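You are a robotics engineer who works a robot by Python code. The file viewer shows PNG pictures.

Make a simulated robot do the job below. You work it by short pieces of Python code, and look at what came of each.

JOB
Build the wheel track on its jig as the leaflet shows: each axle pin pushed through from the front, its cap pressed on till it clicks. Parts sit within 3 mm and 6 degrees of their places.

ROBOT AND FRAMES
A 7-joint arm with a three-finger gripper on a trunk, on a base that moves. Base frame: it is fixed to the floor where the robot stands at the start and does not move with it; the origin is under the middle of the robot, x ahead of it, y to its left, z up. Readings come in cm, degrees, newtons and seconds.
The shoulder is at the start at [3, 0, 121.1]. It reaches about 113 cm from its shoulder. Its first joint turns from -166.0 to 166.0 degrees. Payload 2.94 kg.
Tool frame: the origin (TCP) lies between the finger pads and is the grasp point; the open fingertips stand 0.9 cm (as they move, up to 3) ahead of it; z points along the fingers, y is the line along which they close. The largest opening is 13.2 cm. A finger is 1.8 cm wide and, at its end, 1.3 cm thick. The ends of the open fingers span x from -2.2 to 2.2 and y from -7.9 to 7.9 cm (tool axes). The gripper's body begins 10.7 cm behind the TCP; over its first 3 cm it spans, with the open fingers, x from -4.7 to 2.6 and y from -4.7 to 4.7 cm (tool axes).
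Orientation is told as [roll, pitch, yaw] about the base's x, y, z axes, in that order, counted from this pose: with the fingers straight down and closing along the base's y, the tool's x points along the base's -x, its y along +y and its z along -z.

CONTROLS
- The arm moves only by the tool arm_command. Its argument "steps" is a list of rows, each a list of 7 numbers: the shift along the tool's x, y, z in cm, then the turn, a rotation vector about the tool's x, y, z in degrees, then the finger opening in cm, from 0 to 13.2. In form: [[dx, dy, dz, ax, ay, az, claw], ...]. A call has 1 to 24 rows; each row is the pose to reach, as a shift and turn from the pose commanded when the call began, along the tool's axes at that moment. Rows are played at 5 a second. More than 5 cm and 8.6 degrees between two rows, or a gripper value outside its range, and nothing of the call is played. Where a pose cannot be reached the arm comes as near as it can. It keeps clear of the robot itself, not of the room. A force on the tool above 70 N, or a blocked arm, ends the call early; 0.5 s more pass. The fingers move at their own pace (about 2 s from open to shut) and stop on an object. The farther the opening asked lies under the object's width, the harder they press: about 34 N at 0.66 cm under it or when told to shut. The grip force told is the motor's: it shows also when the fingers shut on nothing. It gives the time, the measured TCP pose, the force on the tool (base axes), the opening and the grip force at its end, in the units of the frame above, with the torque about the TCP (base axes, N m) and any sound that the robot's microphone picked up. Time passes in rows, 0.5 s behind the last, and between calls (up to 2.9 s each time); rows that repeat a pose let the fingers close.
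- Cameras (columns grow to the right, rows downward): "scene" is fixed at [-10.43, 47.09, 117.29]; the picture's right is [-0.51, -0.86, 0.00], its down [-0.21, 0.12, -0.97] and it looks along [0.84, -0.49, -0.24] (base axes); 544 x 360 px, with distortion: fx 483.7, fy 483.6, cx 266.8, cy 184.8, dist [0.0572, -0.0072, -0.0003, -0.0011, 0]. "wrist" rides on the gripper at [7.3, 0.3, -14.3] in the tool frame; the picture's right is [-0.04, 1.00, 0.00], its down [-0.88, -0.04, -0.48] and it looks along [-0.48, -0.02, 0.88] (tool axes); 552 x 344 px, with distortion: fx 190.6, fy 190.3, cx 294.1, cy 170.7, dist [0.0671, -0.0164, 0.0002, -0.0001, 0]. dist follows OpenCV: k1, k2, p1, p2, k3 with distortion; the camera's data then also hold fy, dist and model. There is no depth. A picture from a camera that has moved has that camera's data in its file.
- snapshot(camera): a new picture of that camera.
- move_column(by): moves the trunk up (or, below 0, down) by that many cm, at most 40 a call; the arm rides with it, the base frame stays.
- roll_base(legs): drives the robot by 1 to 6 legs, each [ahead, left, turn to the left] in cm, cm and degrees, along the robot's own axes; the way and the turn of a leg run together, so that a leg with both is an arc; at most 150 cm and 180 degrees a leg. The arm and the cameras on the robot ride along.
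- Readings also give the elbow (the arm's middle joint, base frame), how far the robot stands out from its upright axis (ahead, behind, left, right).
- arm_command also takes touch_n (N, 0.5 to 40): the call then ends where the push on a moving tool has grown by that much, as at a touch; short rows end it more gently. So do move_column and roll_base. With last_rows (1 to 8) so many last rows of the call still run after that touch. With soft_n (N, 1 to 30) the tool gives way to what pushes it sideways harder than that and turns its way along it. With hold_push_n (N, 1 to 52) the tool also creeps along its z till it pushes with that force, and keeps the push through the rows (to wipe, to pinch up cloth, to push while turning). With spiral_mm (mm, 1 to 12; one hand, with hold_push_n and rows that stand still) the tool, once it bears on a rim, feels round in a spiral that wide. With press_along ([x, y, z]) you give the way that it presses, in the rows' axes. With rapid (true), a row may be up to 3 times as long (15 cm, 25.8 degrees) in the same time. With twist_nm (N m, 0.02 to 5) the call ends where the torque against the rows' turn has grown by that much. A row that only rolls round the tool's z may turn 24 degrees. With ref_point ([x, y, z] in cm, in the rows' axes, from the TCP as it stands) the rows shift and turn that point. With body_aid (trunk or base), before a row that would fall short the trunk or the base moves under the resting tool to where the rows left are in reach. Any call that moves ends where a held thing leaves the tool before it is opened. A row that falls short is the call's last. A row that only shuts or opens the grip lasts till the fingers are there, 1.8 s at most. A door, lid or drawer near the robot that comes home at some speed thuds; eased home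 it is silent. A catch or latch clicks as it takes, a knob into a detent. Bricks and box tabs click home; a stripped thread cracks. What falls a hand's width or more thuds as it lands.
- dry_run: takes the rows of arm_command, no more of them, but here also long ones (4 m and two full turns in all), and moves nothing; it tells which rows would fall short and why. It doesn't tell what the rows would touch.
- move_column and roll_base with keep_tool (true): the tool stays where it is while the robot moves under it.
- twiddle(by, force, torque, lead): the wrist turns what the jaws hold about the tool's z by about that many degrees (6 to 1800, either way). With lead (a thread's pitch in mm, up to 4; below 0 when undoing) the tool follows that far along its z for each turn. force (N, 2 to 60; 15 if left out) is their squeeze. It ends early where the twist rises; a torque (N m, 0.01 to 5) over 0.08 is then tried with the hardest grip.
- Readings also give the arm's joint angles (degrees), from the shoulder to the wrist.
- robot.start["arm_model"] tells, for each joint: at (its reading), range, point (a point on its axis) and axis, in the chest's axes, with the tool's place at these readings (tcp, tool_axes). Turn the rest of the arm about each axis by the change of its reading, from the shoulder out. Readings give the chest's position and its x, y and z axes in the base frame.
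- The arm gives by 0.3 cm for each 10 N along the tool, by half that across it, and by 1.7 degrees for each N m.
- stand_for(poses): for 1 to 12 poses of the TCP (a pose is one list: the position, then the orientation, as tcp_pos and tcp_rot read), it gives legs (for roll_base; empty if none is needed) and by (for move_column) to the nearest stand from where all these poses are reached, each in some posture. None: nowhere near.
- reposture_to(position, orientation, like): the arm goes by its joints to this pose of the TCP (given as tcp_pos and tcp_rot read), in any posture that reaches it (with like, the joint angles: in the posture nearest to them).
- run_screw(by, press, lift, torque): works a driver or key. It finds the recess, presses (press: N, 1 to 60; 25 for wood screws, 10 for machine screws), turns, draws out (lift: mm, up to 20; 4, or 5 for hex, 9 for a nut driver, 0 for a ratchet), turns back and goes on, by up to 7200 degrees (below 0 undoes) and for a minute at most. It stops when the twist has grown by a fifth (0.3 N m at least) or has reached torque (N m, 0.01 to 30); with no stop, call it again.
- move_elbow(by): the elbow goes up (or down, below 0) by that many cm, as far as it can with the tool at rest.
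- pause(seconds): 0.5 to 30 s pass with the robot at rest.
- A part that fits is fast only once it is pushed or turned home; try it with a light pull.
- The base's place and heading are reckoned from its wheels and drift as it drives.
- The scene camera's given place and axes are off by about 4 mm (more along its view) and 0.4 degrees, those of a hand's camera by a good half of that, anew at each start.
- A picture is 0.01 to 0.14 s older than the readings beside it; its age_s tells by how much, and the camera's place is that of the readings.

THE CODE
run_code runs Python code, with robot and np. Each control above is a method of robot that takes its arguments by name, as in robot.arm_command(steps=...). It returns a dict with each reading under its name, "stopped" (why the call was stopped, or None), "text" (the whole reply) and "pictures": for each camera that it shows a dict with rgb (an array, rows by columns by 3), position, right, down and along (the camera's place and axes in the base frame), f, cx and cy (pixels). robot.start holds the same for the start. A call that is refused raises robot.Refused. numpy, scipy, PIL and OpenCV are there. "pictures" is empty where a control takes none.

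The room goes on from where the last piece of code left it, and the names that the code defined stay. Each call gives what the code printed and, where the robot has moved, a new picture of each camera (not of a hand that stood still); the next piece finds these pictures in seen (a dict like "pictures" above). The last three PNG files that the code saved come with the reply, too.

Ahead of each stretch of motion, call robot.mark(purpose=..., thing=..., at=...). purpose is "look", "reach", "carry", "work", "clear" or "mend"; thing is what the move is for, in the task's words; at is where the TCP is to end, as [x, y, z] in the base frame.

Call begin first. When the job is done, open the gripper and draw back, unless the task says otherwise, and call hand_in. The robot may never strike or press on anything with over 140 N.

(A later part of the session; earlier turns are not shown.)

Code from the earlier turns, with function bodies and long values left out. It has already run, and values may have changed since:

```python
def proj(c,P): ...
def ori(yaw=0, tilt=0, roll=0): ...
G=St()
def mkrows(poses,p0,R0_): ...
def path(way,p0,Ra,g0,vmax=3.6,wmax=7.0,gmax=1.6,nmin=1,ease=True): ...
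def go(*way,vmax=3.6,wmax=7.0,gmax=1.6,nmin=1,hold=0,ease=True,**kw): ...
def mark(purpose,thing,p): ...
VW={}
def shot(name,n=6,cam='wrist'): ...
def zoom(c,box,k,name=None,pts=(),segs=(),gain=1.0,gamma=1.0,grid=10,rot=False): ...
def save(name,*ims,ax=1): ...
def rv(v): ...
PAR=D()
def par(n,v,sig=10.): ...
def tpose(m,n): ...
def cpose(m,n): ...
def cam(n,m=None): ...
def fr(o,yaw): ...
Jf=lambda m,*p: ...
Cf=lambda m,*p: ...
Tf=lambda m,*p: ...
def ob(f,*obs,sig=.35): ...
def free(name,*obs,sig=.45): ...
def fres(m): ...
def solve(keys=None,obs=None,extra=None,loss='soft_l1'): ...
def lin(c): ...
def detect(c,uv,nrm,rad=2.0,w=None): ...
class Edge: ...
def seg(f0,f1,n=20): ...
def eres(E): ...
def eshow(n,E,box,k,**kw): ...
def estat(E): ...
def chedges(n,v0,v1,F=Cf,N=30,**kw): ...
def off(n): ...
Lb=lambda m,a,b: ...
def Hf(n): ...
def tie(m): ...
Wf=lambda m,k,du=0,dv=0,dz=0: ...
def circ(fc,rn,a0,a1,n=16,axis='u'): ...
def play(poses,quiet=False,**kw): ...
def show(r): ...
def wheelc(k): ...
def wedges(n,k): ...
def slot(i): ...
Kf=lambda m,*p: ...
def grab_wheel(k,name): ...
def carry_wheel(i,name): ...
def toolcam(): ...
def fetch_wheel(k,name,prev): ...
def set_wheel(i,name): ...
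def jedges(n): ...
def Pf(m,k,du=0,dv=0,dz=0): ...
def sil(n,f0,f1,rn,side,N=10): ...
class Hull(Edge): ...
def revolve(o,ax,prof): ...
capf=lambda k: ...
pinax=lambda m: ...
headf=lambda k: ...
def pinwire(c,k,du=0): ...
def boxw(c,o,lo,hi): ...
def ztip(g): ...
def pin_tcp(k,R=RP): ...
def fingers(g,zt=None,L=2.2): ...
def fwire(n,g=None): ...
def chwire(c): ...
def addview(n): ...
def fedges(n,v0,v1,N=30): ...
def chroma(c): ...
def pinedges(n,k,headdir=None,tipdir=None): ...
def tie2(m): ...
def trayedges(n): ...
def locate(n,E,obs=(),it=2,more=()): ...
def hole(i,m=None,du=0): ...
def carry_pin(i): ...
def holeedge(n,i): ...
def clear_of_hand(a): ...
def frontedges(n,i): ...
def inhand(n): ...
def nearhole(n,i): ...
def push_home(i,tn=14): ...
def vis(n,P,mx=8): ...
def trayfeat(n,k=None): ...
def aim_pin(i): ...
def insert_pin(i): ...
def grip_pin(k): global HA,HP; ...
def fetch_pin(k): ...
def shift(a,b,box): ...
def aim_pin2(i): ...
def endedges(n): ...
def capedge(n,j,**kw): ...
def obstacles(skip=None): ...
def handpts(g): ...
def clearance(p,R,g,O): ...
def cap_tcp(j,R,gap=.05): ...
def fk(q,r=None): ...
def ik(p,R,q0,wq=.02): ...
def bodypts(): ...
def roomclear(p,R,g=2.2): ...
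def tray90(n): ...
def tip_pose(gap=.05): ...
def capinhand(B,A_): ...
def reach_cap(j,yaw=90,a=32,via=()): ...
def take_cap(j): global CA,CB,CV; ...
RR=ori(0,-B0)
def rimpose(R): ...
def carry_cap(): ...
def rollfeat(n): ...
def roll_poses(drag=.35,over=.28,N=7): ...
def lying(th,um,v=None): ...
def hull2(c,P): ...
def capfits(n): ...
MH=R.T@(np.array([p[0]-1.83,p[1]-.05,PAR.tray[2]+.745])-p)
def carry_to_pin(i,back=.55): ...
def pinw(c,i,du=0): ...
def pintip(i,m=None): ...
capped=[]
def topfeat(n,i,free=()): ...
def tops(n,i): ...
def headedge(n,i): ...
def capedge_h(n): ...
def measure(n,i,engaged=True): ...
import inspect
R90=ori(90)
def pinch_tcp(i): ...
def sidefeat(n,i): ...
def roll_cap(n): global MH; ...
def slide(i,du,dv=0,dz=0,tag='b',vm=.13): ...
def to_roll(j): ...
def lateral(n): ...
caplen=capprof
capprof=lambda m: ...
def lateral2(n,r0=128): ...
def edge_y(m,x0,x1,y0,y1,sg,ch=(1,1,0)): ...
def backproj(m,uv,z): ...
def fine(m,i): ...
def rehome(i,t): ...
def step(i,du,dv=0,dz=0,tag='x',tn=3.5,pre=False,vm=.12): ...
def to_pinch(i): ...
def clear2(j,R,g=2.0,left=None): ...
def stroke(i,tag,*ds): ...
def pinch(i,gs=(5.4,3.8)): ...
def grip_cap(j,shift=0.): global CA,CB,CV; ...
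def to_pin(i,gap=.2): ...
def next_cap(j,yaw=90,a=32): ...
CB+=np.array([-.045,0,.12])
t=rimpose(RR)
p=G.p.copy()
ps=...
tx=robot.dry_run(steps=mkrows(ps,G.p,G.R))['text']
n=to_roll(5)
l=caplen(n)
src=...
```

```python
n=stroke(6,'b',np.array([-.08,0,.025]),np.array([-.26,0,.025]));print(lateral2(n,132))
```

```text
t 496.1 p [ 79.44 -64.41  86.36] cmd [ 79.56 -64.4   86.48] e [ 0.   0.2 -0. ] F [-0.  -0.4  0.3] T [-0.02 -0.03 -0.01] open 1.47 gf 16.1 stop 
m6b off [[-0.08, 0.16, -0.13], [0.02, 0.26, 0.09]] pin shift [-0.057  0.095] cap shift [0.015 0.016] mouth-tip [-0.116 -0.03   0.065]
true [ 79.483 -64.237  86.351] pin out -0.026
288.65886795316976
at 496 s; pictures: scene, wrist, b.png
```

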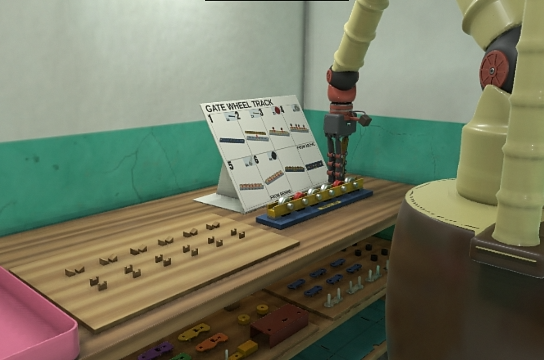

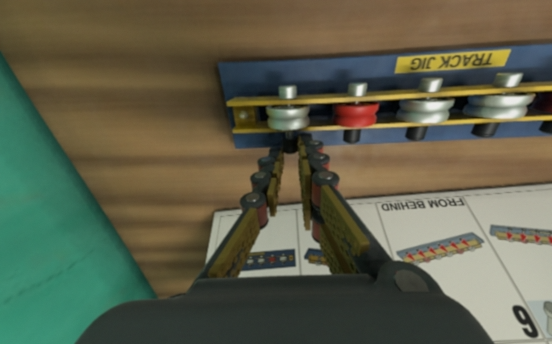

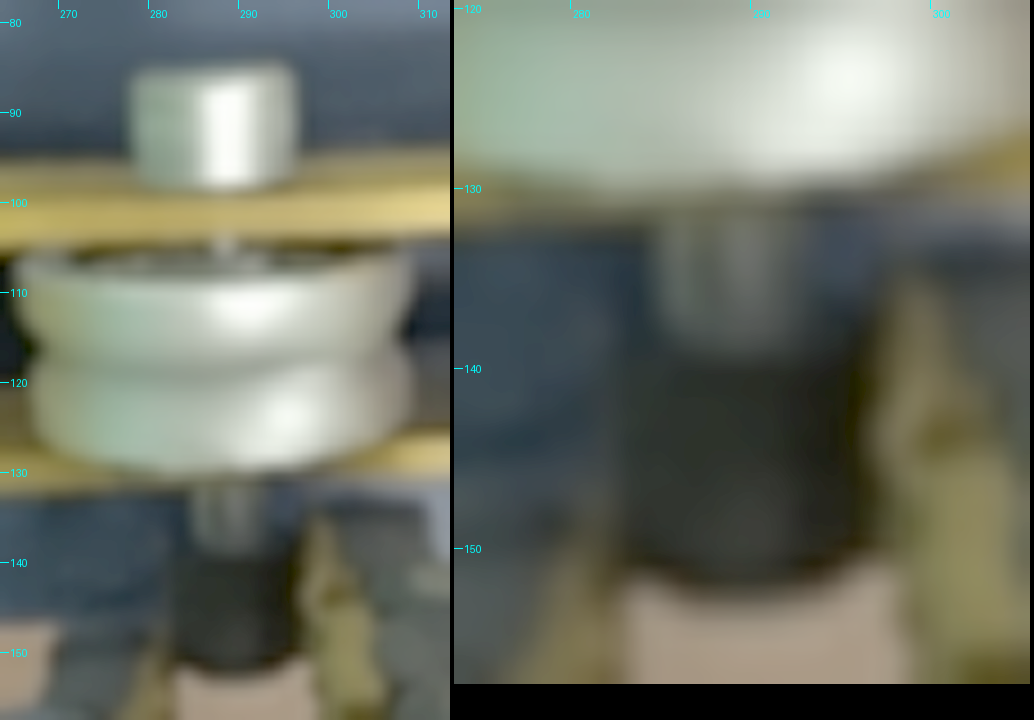

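```python
n=stroke(6,'c',np.array([-.14,.005,0]))
```

```text
t 496.8 p [ 79.29 -64.22  86.48] cmd [ 79.42 -64.39  86.48] e [ 0.   0.2 -0. ] F [-0.3 -0.1  0. ] T [ 0.01 -0.01  0.01] open 1.47 gf 17.0 stop 
m6c off [[-0.12, 0.2, -0.15], [-0.0, 0.22, 0.03]] pin shift [-0.221  0.101] cap shift [0.017 0.015] mouth-tip [-0.136  0.01   0.049]
true [ 79.3   -64.19   86.336] pin out -0.194
at 497 s; pictures: scene, wrist, b.png
```

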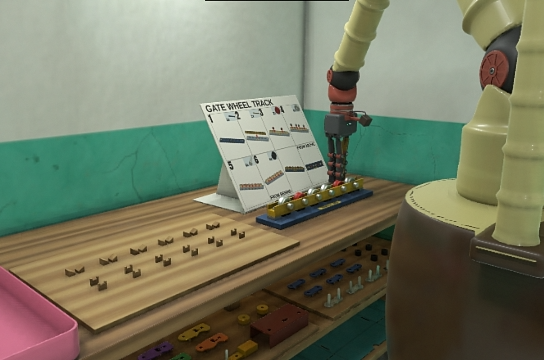

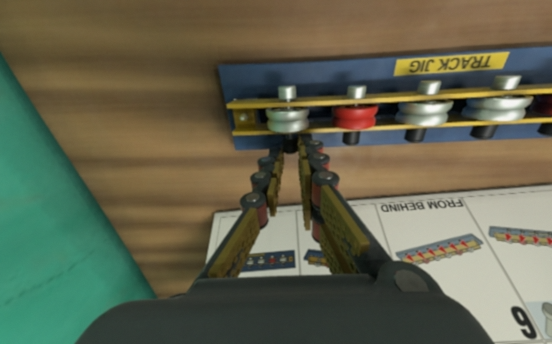

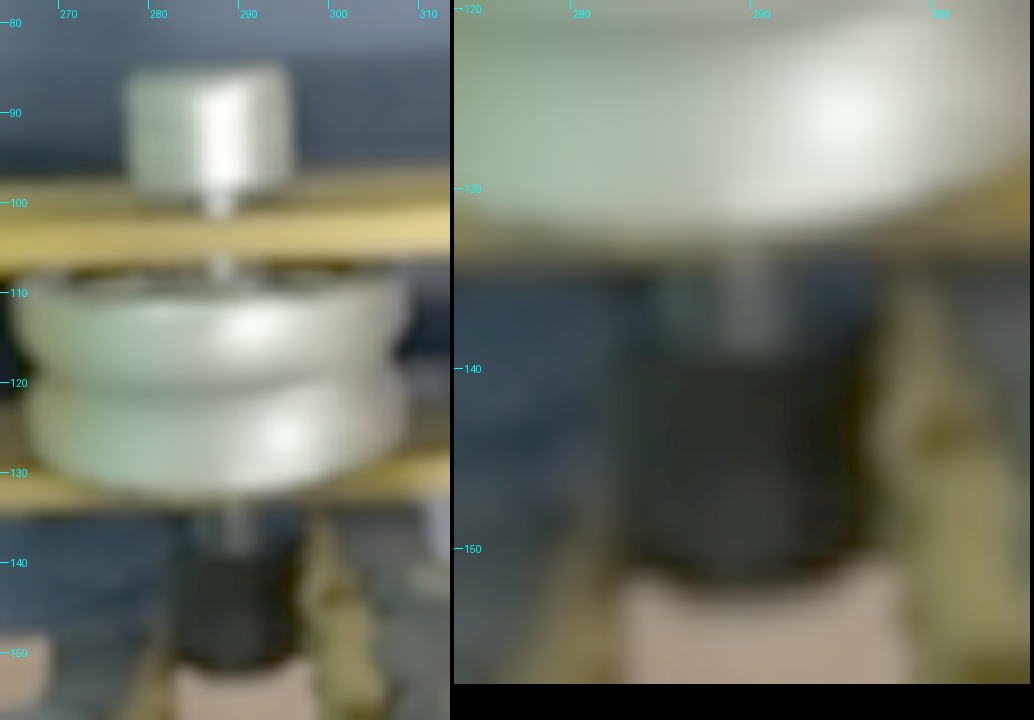

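```python
def headfit(n,i):
    sv={k:np.copy(PAR[k]) for k in(n+'_p',n+'_r')};c=cam(n);E=[]
    for j in range(1,7):
        if abs(j-i)>3 or not(15<proj(c,pintip(j)-[4.3,0,0])[0,0]<535): continue
        dd=PAR[n+'_d'][0] if j==i else 0
        hd=lambda m,j=j,dd=dd:revolve(pintip(j,m)-[m.pl-dd,0,0],[1,0,0],[(m.rh,0),(m.rh,.6)])
        E.append(Hull(n,hd,np.r_[-10:11:10,170:191:10] if j==i else np.r_[-15:16:15,165:196:15,250:291:20],w=[-.6,-.5,-.2],rad=2.5,neff=4,sig=.25))
    E+=topfeat(n,i)[:3]
    locate(n,E,it=3);p,R=tpose(PAR,n);o=off(n)
    for k in sv: PAR[k]=sv[k]
    return p,o
MZ={1:2.675,2:2.615,3:2.805,4:2.6,5:2.62,6:2.58}
for m,res in(('t1b','1 part'),('t1c','2 pass'),('m2b','1 pass'),('m2c','2 pass'),('m3b','1 FAIL'),('m3h','1 FAIL'),('m3i','1 part'),('m3n','1 part'),('m3e','2 FAIL'),('m3k','2 FAIL'),('m3p','2 pass'),('m4b','1 FAIL'),('m4d','1 pass'),('m4e','2 FAIL'),('m4g','1 pass'),('m4h','2 pass'),('m5c','1 FAIL'),('m5d','1 pass'),('m5e','2 FAIL'),('m5g','2 FAIL'),('m5h','2 pass'),('m6a',''),('m6b','1 FAIL'),('m6c','1 FAIL')):
    i=int(m[1]);p,o=headfit(m,i);p0=tpose(PAR,m)[0]
    print(m,res,'dv %.3f dz %.3f | old dz %.3f | cmd dz %.3f read dz %.3f'%(p[1]-pintip(i)[1],p[2]-83.714-MZ[i],p0[2]-83.714-MZ[i],VW[m]['cmd'][0][2]-83.714-MZ[i],VW[m]['tcp'][2]-83.714-MZ[i]),o[1].round(2))
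```

```text
t1b 1 part dv -0.051 dz 0.069 | old dz 0.068 | cmd dz 0.052 read dz 0.021 [-0.25  0.12  0.15]
t1c 2 pass dv -0.098 dz 0.012 | old dz -0.007 | cmd dz 0.032 read dz 0.071 [-0.29  0.17  0.13]
m2b 1 pass dv 0.070 dz 0.079 | old dz 0.021 | cmd dz 0.028 read dz 0.051 [-0.14  0.17  0.01]
m2c 2 pass dv 0.017 dz 0.142 | old dz 0.109 | cmd dz 0.028 read dz 0.111 [-0.23  0.05 -0.05]
m3b 1 FAIL dv -0.057 dz -0.004 | old dz -0.048 | cmd dz 0.025 read dz -0.129 [-0.06  0.1   0.13]
m3h 1 FAIL dv 0.027 dz 0.178 | old dz 0.137 | cmd dz 0.175 read dz 0.101 [0.01 0.01 0.28]
m3i 1 part dv -0.034 dz 0.209 | old dz 0.164 | cmd dz 0.165 read dz 0.071 [-0.04  0.02  0.23]
m3n 1 part dv -0.063 dz 0.080 | old dz 0.032 | cmd dz 0.111 read dz -0.039 [-0.02  0.07  0.23]
m3e 2 FAIL dv -0.106 dz 0.162 | old dz 0.101 | cmd dz 0.135 read dz 0.201 [0.01 0.18 0.19]
m3k 2 FAIL dv -0.144 dz 0.189 | old dz 0.141 | cmd dz 0.165 read dz 0.151 [ 0.06 -0.01  0.07]
m3p 2 pass dv -0.056 dz 0.065 | old dz 0.016 | cmd dz 0.076 read dz -0.109 [-0.01  0.02  0.17]
m4b 1 FAIL dv -0.155 dz 0.078 | old dz 0.061 | cmd dz 0.056 read dz 0.086 [ 0.01  0.2  -0.  ]
m4d 1 pass dv -0.101 dz 0.088 | old dz 0.061 | cmd dz 0.056 read dz 0.026 [-0.    0.17  0.  ]
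m4e 2 FAIL dv -0.069 dz 0.066 | old dz 0.041 | cmd dz 0.056 read dz -0.104 [-0.01  0.06 -0.01]
m4g 1 pass dv 0.015 dz 0.072 | old dz 0.053 | cmd dz 0.046 read dz -0.024 [-0.01  0.17  0.01]
m4h 2 pass dv -0.017 dz 0.092 | old dz 0.075 | cmd dz 0.036 read dz 0.116 [ 0.    0.14 -0.02]
m5c 1 FAIL dv 0.046 dz 0.029 | old dz 0.006 | cmd dz 0.090 read dz 0.036 [-0.1   0.01 -0.11]
m5d 1 pass dv -0.008 dz 0.042 | old dz 0.007 | cmd dz 0.145 read dz -0.064 [-0.03 -0.06 -0.12]
m5e 2 FAIL dv 0.056 dz 0.136 | old dz 0.109 | cmd dz 0.170 read dz 0.036 [-0.02 -0.05 -0.17]
m5g 2 FAIL dv 0.011 dz 0.053 | old dz 0.031 | cmd dz 0.140 read dz 0.016 [-0.07 -0.06 -0.13]
m5h 2 pass dv 0.012 dz 0.147 | old dz 0.117 | cmd dz 0.200 read dz 0.156 [-0.07 -0.03 -0.12]
m6a  dv 0.034 dz 0.098 | old dz 0.032 | cmd dz 0.165 read dz 0.096 [-0.07  0.26  0.  ]
m6b 1 FAIL dv 0.033 dz 0.110 | old dz 0.057 | cmd dz 0.190 read dz 0.066 [0.01 0.29 0.09]
m6c 1 FAIL dv 0.074 dz 0.117 | old dz 0.042 | cmd dz 0.190 read dz 0.186 [-0.06  0.26  0.01]
at 497 s; pictures: none, as the robot has not moved
```

```python
def hf(n):
    i=int(n[1]);p,o=headfit(n,i);print('head fit dv %.3f dz %.3f'%(p[1]-pintip(i)[1],p[2]-83.714-MZ[i]),'px',round(lateral2(n,133),2))
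n=stroke(6,'d',np.array([.02,-.075,0]));hf(n)
```

```text
t 497.4 p [ 79.25 -64.56  86.35] cmd [ 79.44 -64.47  86.48] e [ 0.   0.2 -0. ] F [-0.5  0.5 -0.3] T [ 0.02 -0.01 -0.03] open 1.47 gf 16.7 stop 
m6d off [[-0.12, 0.16, -0.16], [0.04, 0.17, 0.06]] pin shift [-0.223  0.103] cap shift [0.018 0.02 ] mouth-tip [-0.11  -0.103  0.036]
true [ 79.322 -64.307  86.324] pin out -0.203
head fit dv -0.048 dz 0.097 px 288.99
at 497 s; pictures: scene, wrist, b.png
```

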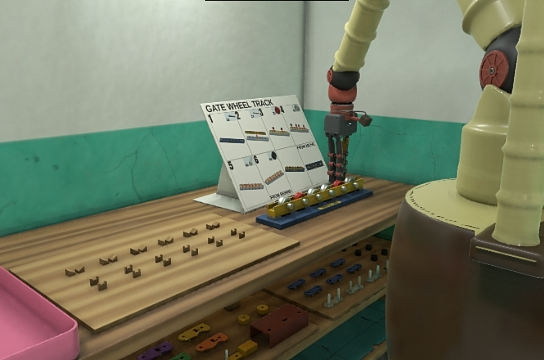

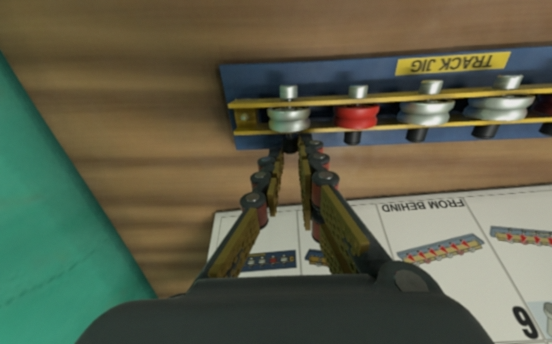

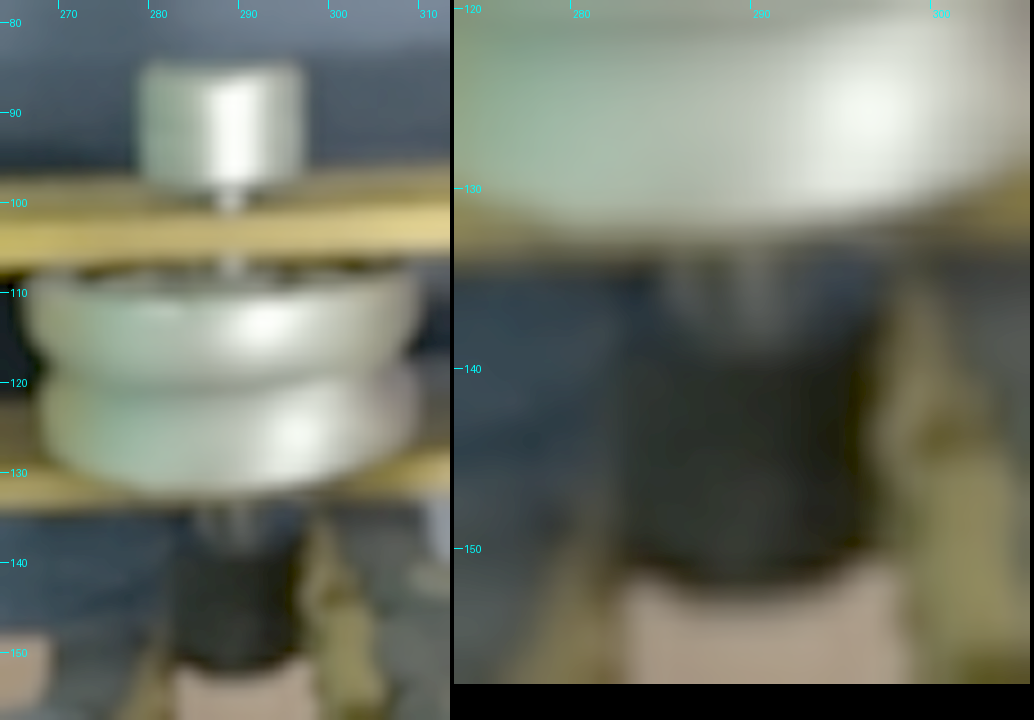

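```python
n=stroke(6,'e',np.array([-.13,0,.015]));hf(n)
```

```text
t 498.0 p [ 79.28 -64.36  86.64] cmd [ 79.31 -64.47  86.5 ] e [ 0.   0.2 -0. ] F [0.8 0.4 0.3] T [0.02 0.   0.01] open 1.47 gf 16.6 stop 
m6e off [[-0.03, 0.21, -0.05], [-0.03, 0.2, 0.04]] pin shift [-0.277  0.096] cap shift [0.016 0.021] mouth-tip [-0.097 -0.051  0.161]
true [ 79.28  -64.261  86.448] pin out -0.266
head fit dv 0.005 dz 0.225 px 288.75
at 498 s; pictures: scene, wrist, b.png
```

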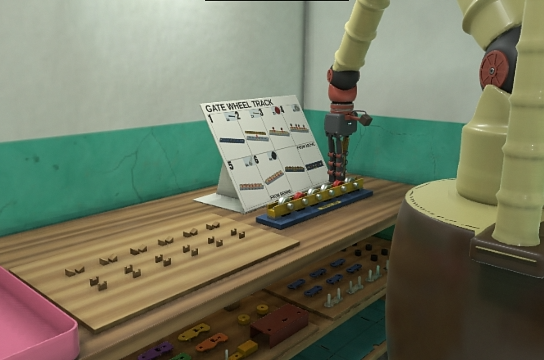

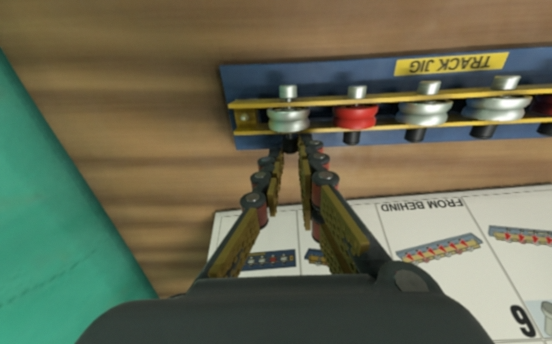

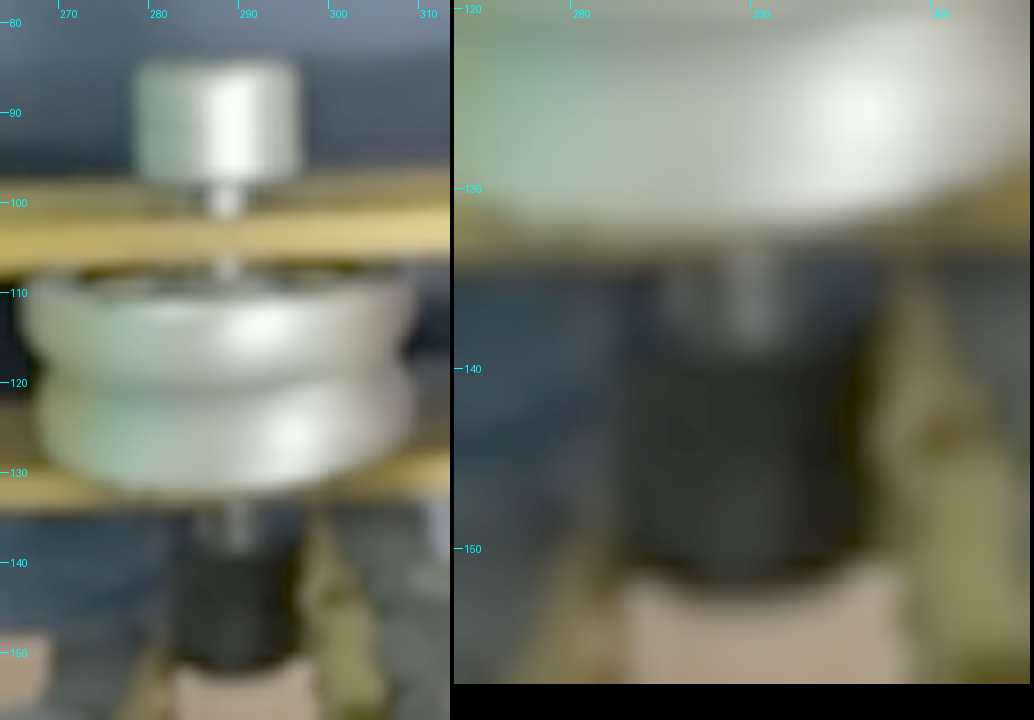

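```python
n=stroke(6,'f',np.array([.02,-.025,-.14]),np.array([.02,-.025,-.14]),np.array([-.13,-.025,-.14]));hf(n)
```

```text
t 498.9 p [ 79.19 -64.44  86.39] cmd [ 79.18 -64.49  86.36] e [ 0.   0.2 -0. ] F [ 0.2  0.4 -0.1] T [-0.   -0.04 -0.04] open 1.47 gf 15.9 stop 
m6f off [[-0.05, 0.2, -0.13], [0.02, 0.22, 0.06]] pin shift [-0.248  0.071] cap shift [0.017 0.023] mouth-tip [-0.277 -0.056 -0.054]
true [ 79.131 -64.294  86.233] pin out -0.244
head fit dv -0.020 dz -0.000 px 291.26
at 499 s; pictures: scene, wrist, b.png
```

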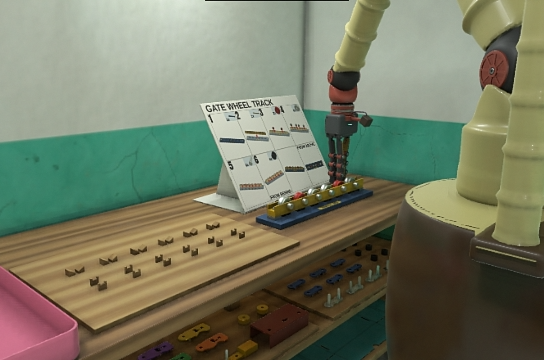

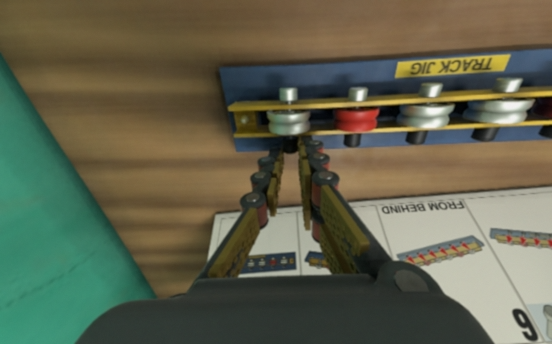

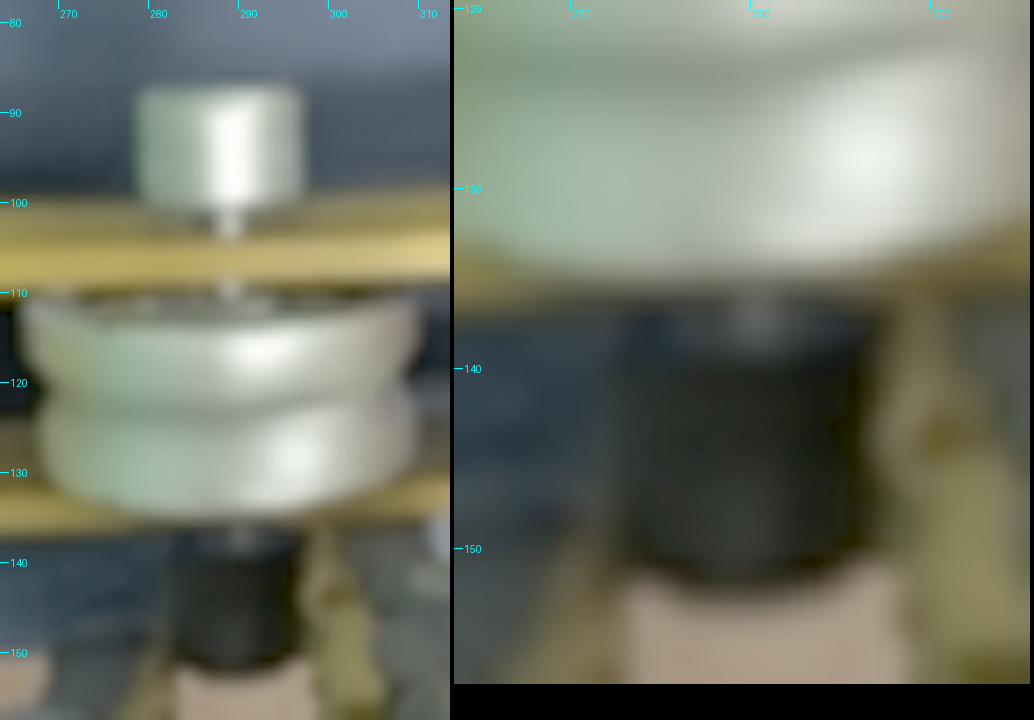

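```python
n=stroke(6,'g',np.array([-.08,-.005,.025]),np.array([-.21,-.005,.025]));hf(n)
```

```text
t 499.5 p [ 78.98 -64.37  86.19] cmd [ 78.97 -64.5   86.38] e [ 0.   0.2 -0. ] F [ 0.8  0.5 -0.2] T [ 0.01 -0.04 -0.02] open 1.47 gf 16.7 stop 
m6g off [[-0.01, 0.2, -0.15], [0.01, 0.19, 0.06]] pin shift [-0.235  0.092] cap shift [0.014 0.007] mouth-tip [-0.456 -0.098 -0.057]
true [ 78.962 -64.3    86.23 ] pin out -0.239
head fit dv -0.034 dz -0.000 px 292.93
at 500 s; pictures: scene, wrist, b.png
```

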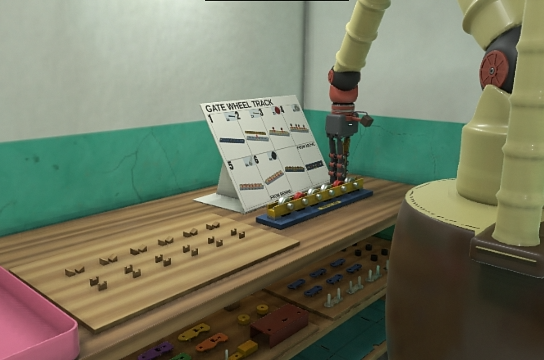

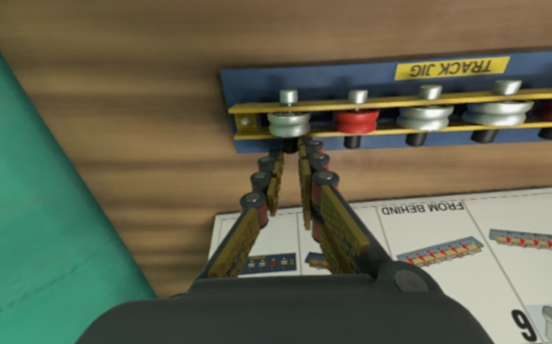

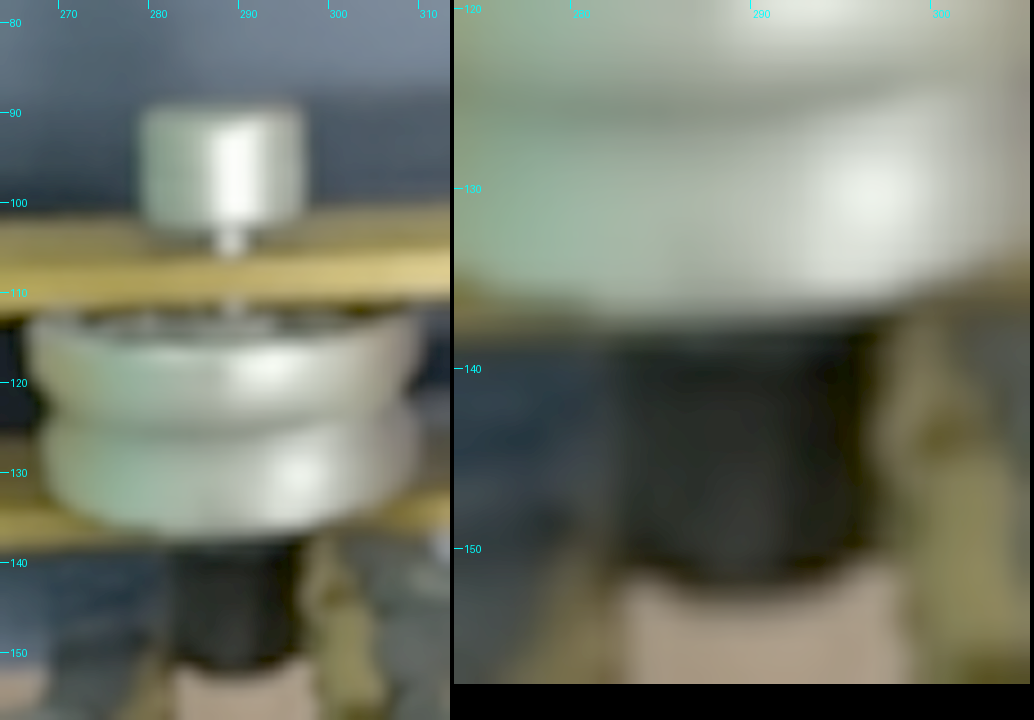

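```python
Qt=MH+[-.08,0,0];Qw=G.p+G.R@Qt;ps=[]
for psi in(2,4,6,8):
    R=ori(-psi);adv=.02+.78*np.sin(np.radians(psi))
    ps.append((Qw+[-adv,.004*psi,0]-R@Qt,R,G.g))
print([q[0].round(2) for q in ps]);mark('work','cap',ps[-1][0]+G.off)
r=play(ps,touch_n=8)
n='m6h';shot(n,10);addview(n);d,E=measure(n,6);uh,uw=fine(n,6);print('true',tpose(PAR,n)[0].round(3),'pin out %.3f'%(uh-uw+3.42))
save('a.png',eshow(n,E,(150,0,552,220),4))
save('b.png',zoom(VW['m6g'],(264,78,320,158),10,gamma=.55),zoom(VW[n],(264,78,320,158),10,gamma=.55))
```

```text
[array([ 78.92, -64.55,  86.38]), array([ 78.89, -64.6 ,  86.38]), array([ 78.86, -64.66,  86.38]), array([ 78.83, -64.71,  86.38])]
t 500.7 p [ 78.8  -64.64  86.38] cmd [ 78.83 -64.71  86.38] e [ 0.2  0.  -7.8] F [ 2.1 -0.  -1.1] T [-0.03 -0.05 -0.04] open 1.47 gf 16.8 stop 
m6h off [[0.01, 0.16, -0.12], [0.23, 0.04, 0.3]] pin shift [-0.242  0.105] cap shift [0.013 0.019] mouth-tip [-0.552 -0.089 -0.03 ]
true [ 78.836 -64.548  86.262] pin out -0.246
at 501 s; pictures: scene, wrist, a.png, b.png
```

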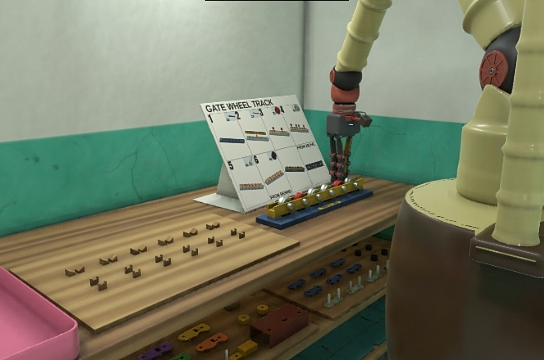

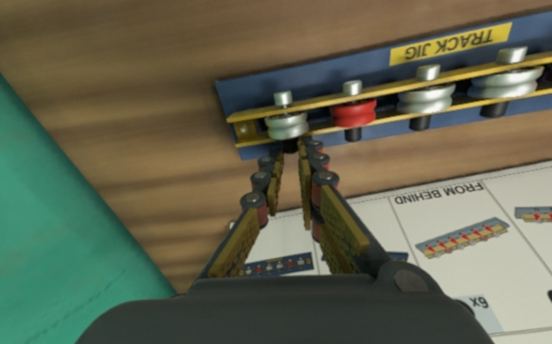

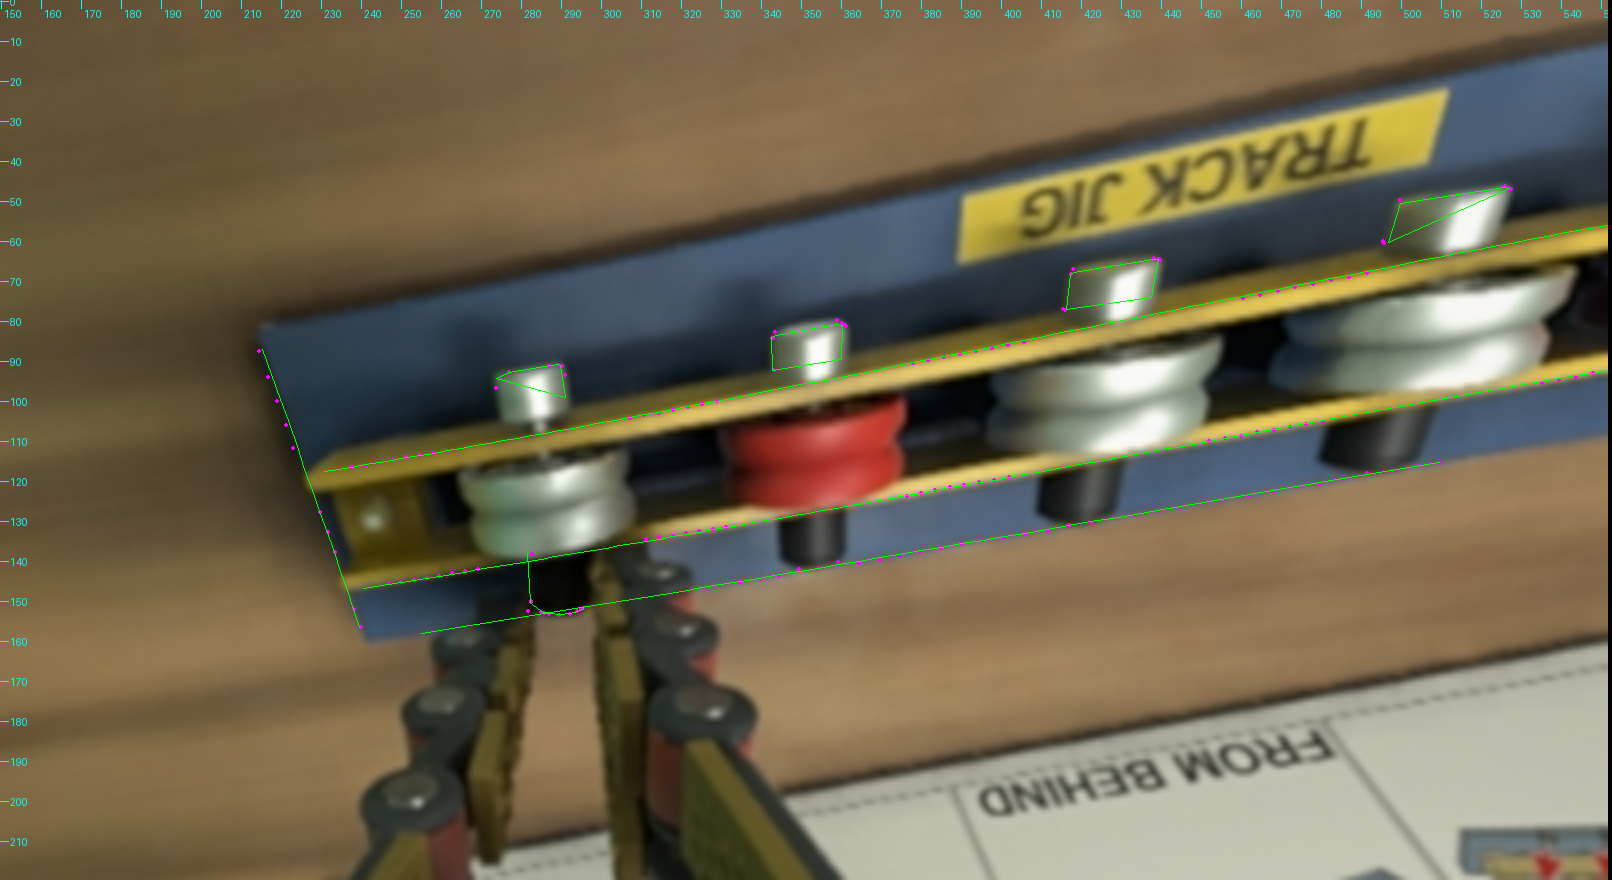

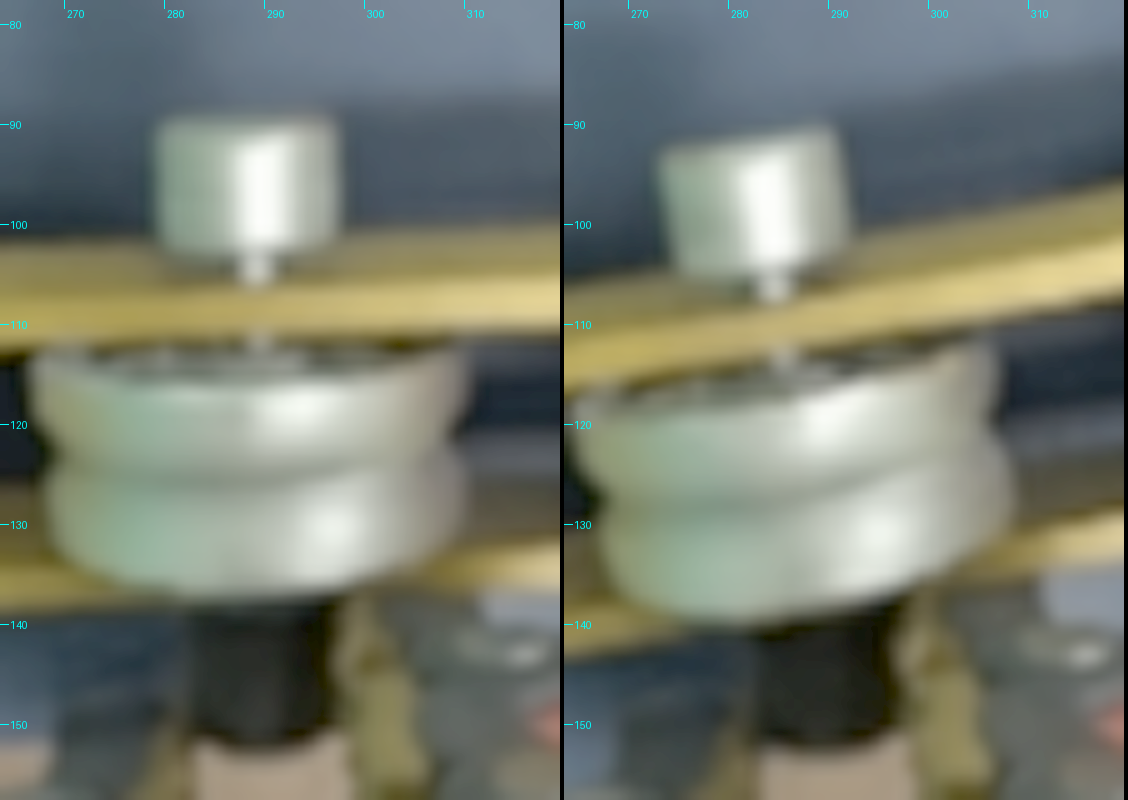

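```python
def to_pinch6(i=6):
    mark('clear','cap',G.p+G.off)
    r=go((G.p+[0,0,.01],None,2.4),gmax=5,hold=1,quiet=True)
    c=shot('m%do'%i,4)
    dark=c['rgb'][142:148,286:294].mean();print('dark',round(dark,1))
    save('b.png',*[zoom(VW[m],(264,110,314,165),11,gamma=.6) for m in('m1o','m5o','m%do'%i)])
    assert dark<60
    p=G.p.copy();w=pinch_tcp(i);mark('reach','cap',w)
    way=[(p+[.2,0,1.6],None,2.5),(p+[-.2,0,3.4],ori(2),3.4),(np.r_[w[0]+1,w[1]-.1,p[2]+3.7],ori(60),6),(w+[0,-.1,2.2],R90,7.0)]
    ps=path(way,G.p,G.R,G.g,3.6,7,1.6,1,True);tx=robot.dry_run(steps=mkrows(ps,G.p,G.R))['text'];assert 'every row is in reach' in tx,tx
    r=play(ps);assert 'out of reach' not in r['text']
    n='p%da'%i;shot(n,6);addview(n);E=sidefeat(n,i);locate(n,E,it=3);print(np.round(off(n),2).tolist(),r['joint angles'])
    save('a.png',eshow(n,E,(200,0,380,260),4),zoom(VW[n],(250,115,335,185),12,gamma=.7))
to_pinch6()
```

```text
dark 14.9
t 505.7 p [ 75.72 -64.31  88.12] cmd [ 75.84 -64.42  88.14] e [-0.1  0.  89.9] F [ 0.  -0.5 -0.3] T [0.01 0.03 0.  ] open 7.24 gf 0.0 stop 
[[-0.02, 0.16, -0.03], [-0.03, 0.2, -0.05]] [34.5, 35.0, 17.5, 88.4, 0.2, 38.7, -124.5]
at 506 s; pictures: scene, wrist, b.png, a.png
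```

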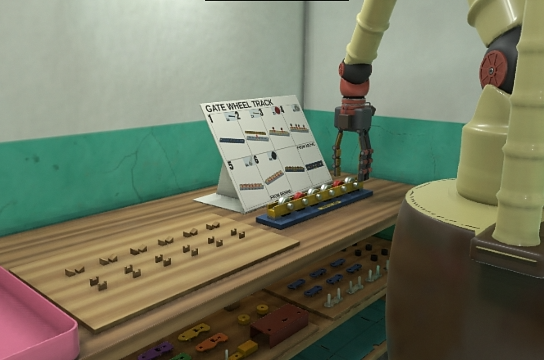

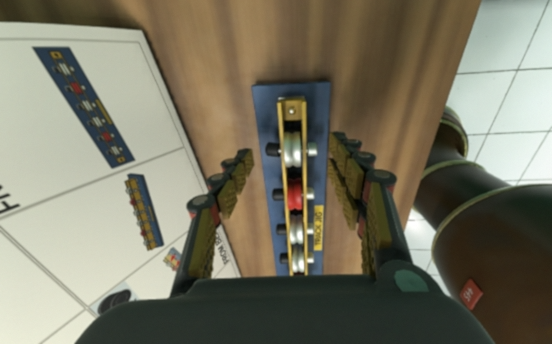

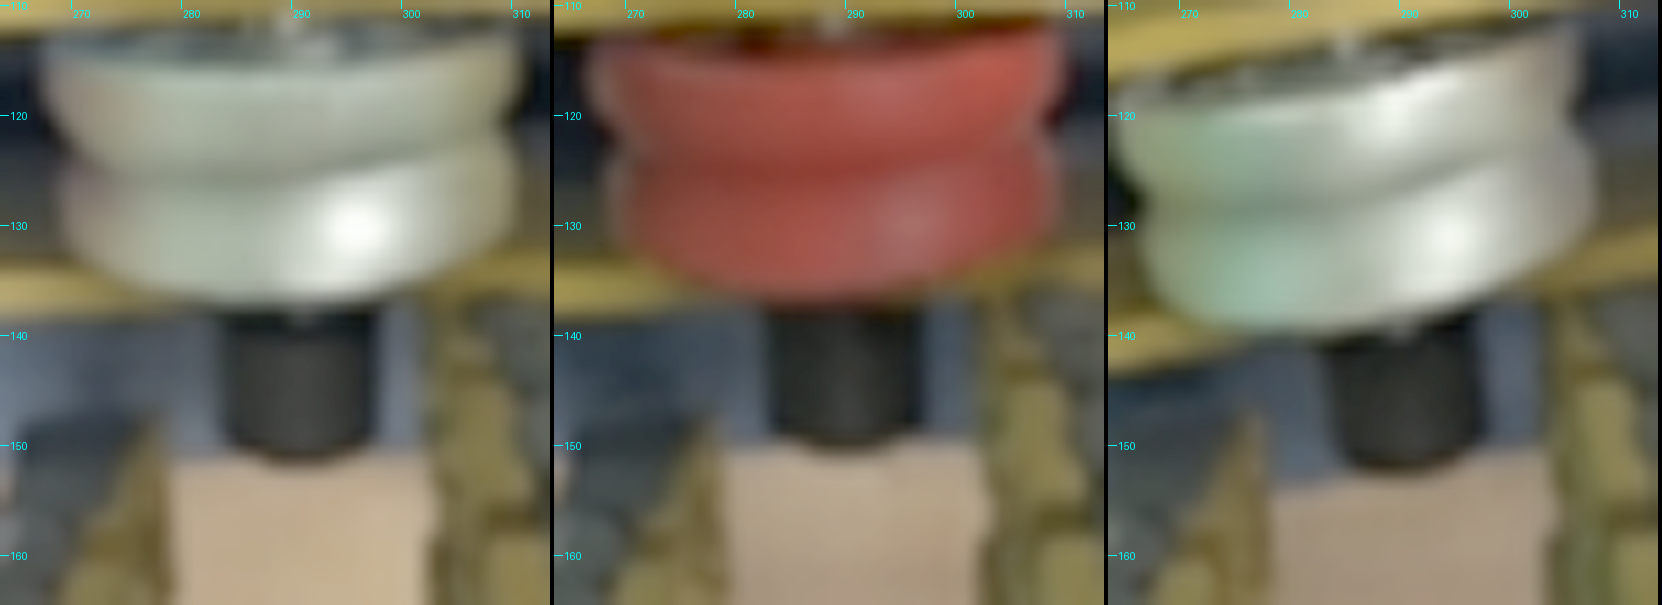

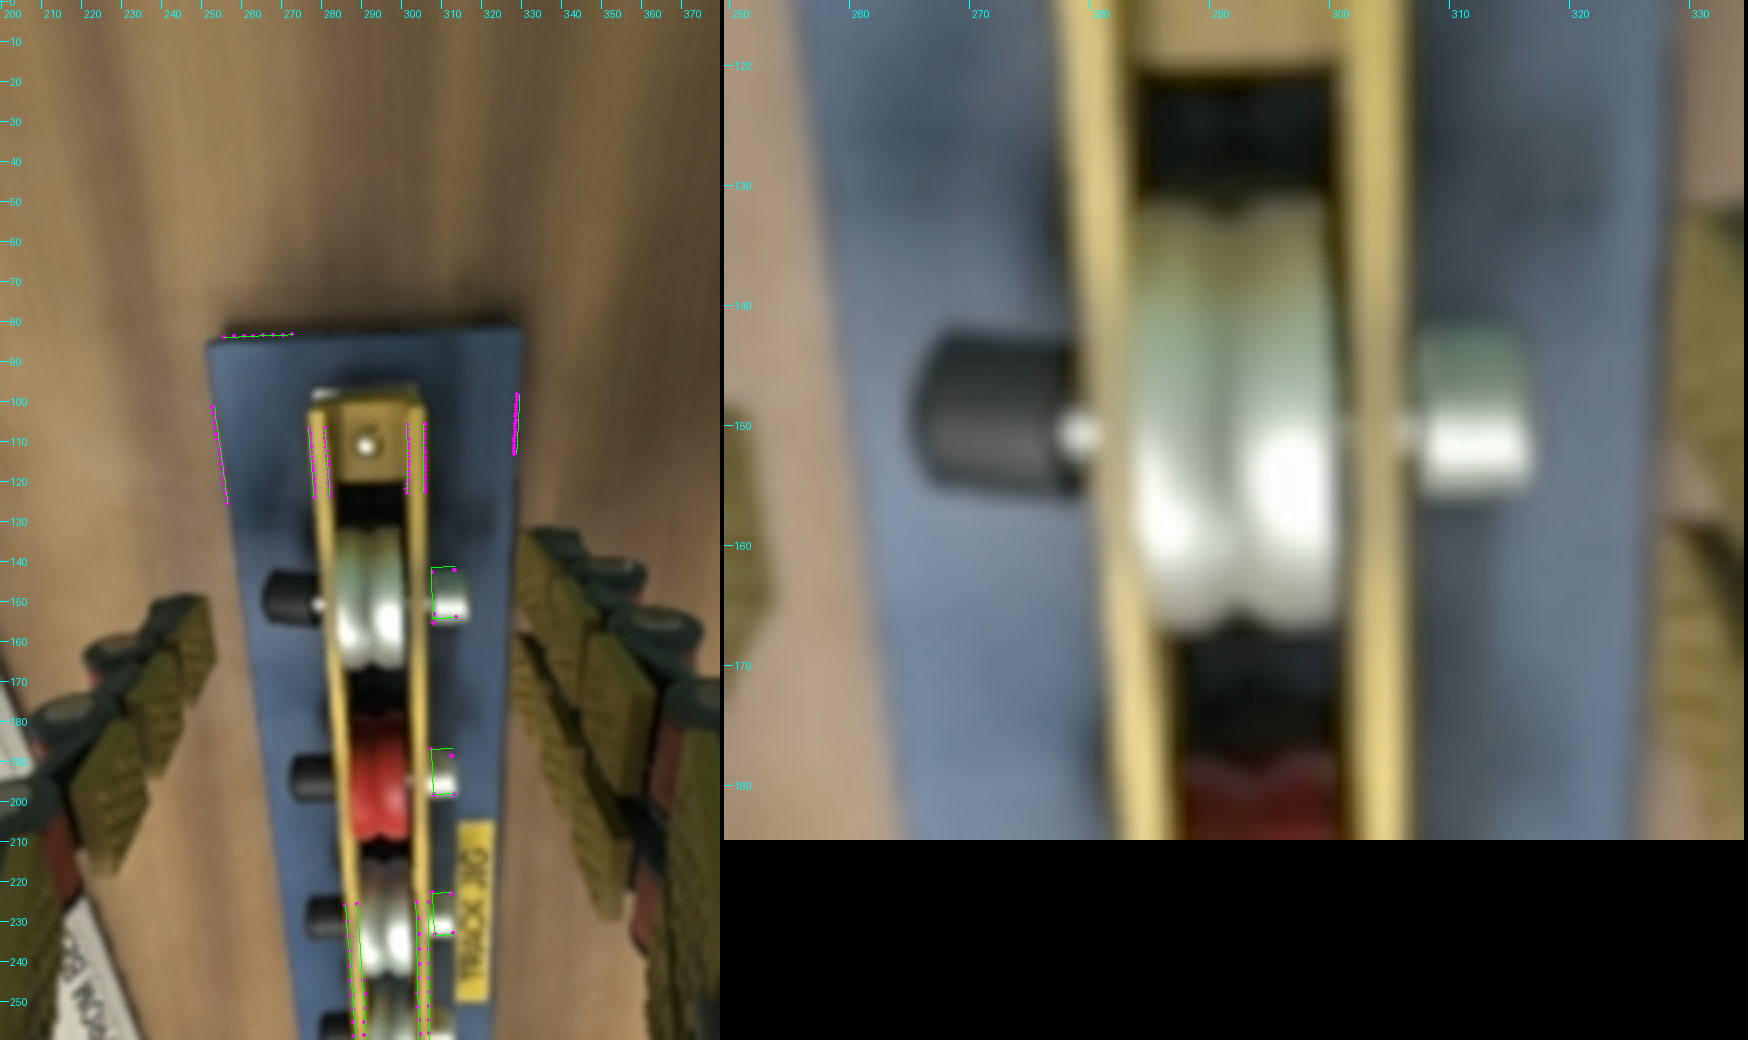

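```python
i=6;w=pinch_tcp(i);G.off=np.array([-.02,.09,-.1])
r=go((w-G.off,R90,6.4),vmax=1.0,touch_n=4)
assert not r['stopped'] and 'out of reach' not in r['text']
mark('work','cap',w)
r=play([(G.p,G.R,g) for g in(5.45,3.8)])
shot('p6c',6)
save('b.png',zoom(VW['p1c'],(250,125,335,185),10,gamma=.7),zoom(VW['p6c'],(250,125,335,185),10,gamma=.7))
if 'snap' in r['text']: capped.append(6)
print(capped)
```

```text
t 507.0 p [ 75.9  -64.36  86.05] cmd [ 75.86 -64.41  86.04] e [ 0.2 -0.3 89.9] F [0.8 0.5 0.9] T [-0.02  0.04 -0.03] open 6.44 gf 0.0 stop 
t 513.0 p [ 75.76 -64.26  86.07] cmd [ 75.86 -64.41  86.04] e [ 0.2 -0.3 89.9] F [-2.9  0.3  0.4] T [-0.03  0.05 -0.01] open 4.83 gf 33.0 stop 
   | mean force: [-2.06, -0.53, 1.28]
   | heard: snap
[1, 2, 3, 4, 5, 6]
at 514 s; pictures: scene, wrist, b.png
```

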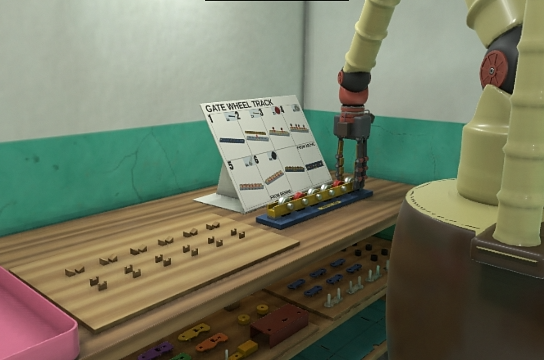

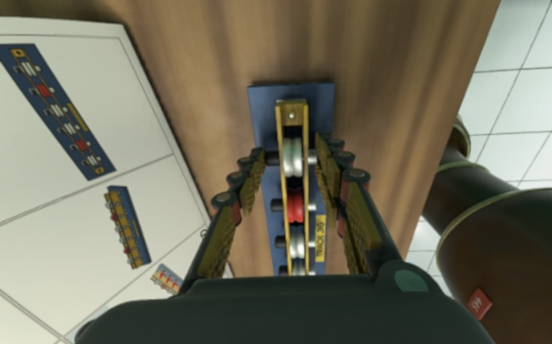

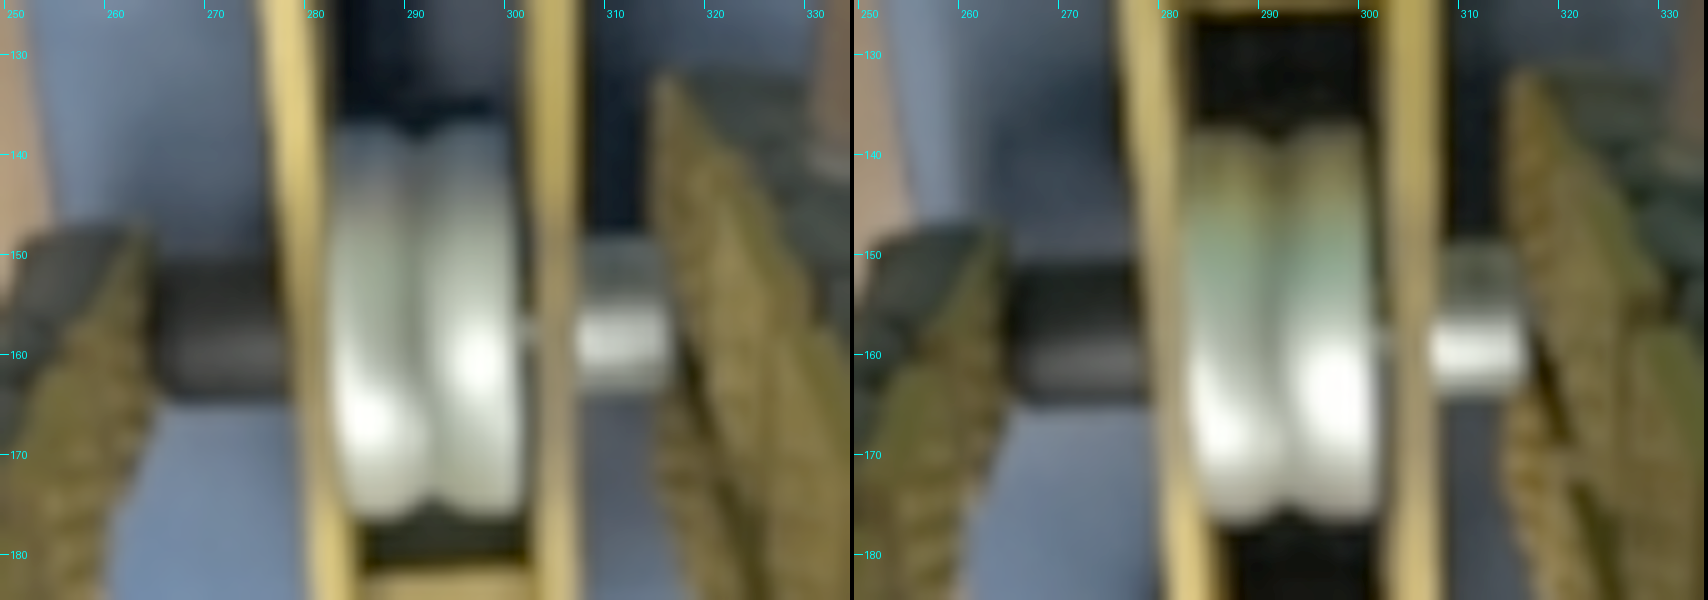

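```python
p=G.p.copy();t=p+[-.5,0,12];mark('clear','cap',t)
r=go((p+[0,0,.05],None,6.3),gmax=5,hold=1,quiet=True)
shot('p6d',4)
r=go((p+[0,0,2.5],None,6.6),(t,None,12.5),vmax=3.0)
c=shot('fin',12);s=shot('fins',12,'scene')
save('a.png',zoom(c,(235,60,345,280),8,gamma=.75),zoom(VW['p6d'],(250,125,335,185),10,gamma=.7))
save('b.png',zoom(s,(245,155,385,235),13,gamma=.8))
save('c.png',zoom(s,(0,0,544,360),3,grid=50))
```

```text
t 516.7 p [ 75.46 -64.35  98.07] cmd [ 75.36 -64.41  98.04] e [ 0.   0.  89.8] F [-0.2 -0.2 -1.1] T [ 0.02 -0.01 -0.03] open 12.47 gf 0.0 stop
at 517 s; pictures: scene, wrist, a.png, b.png, c.png
```

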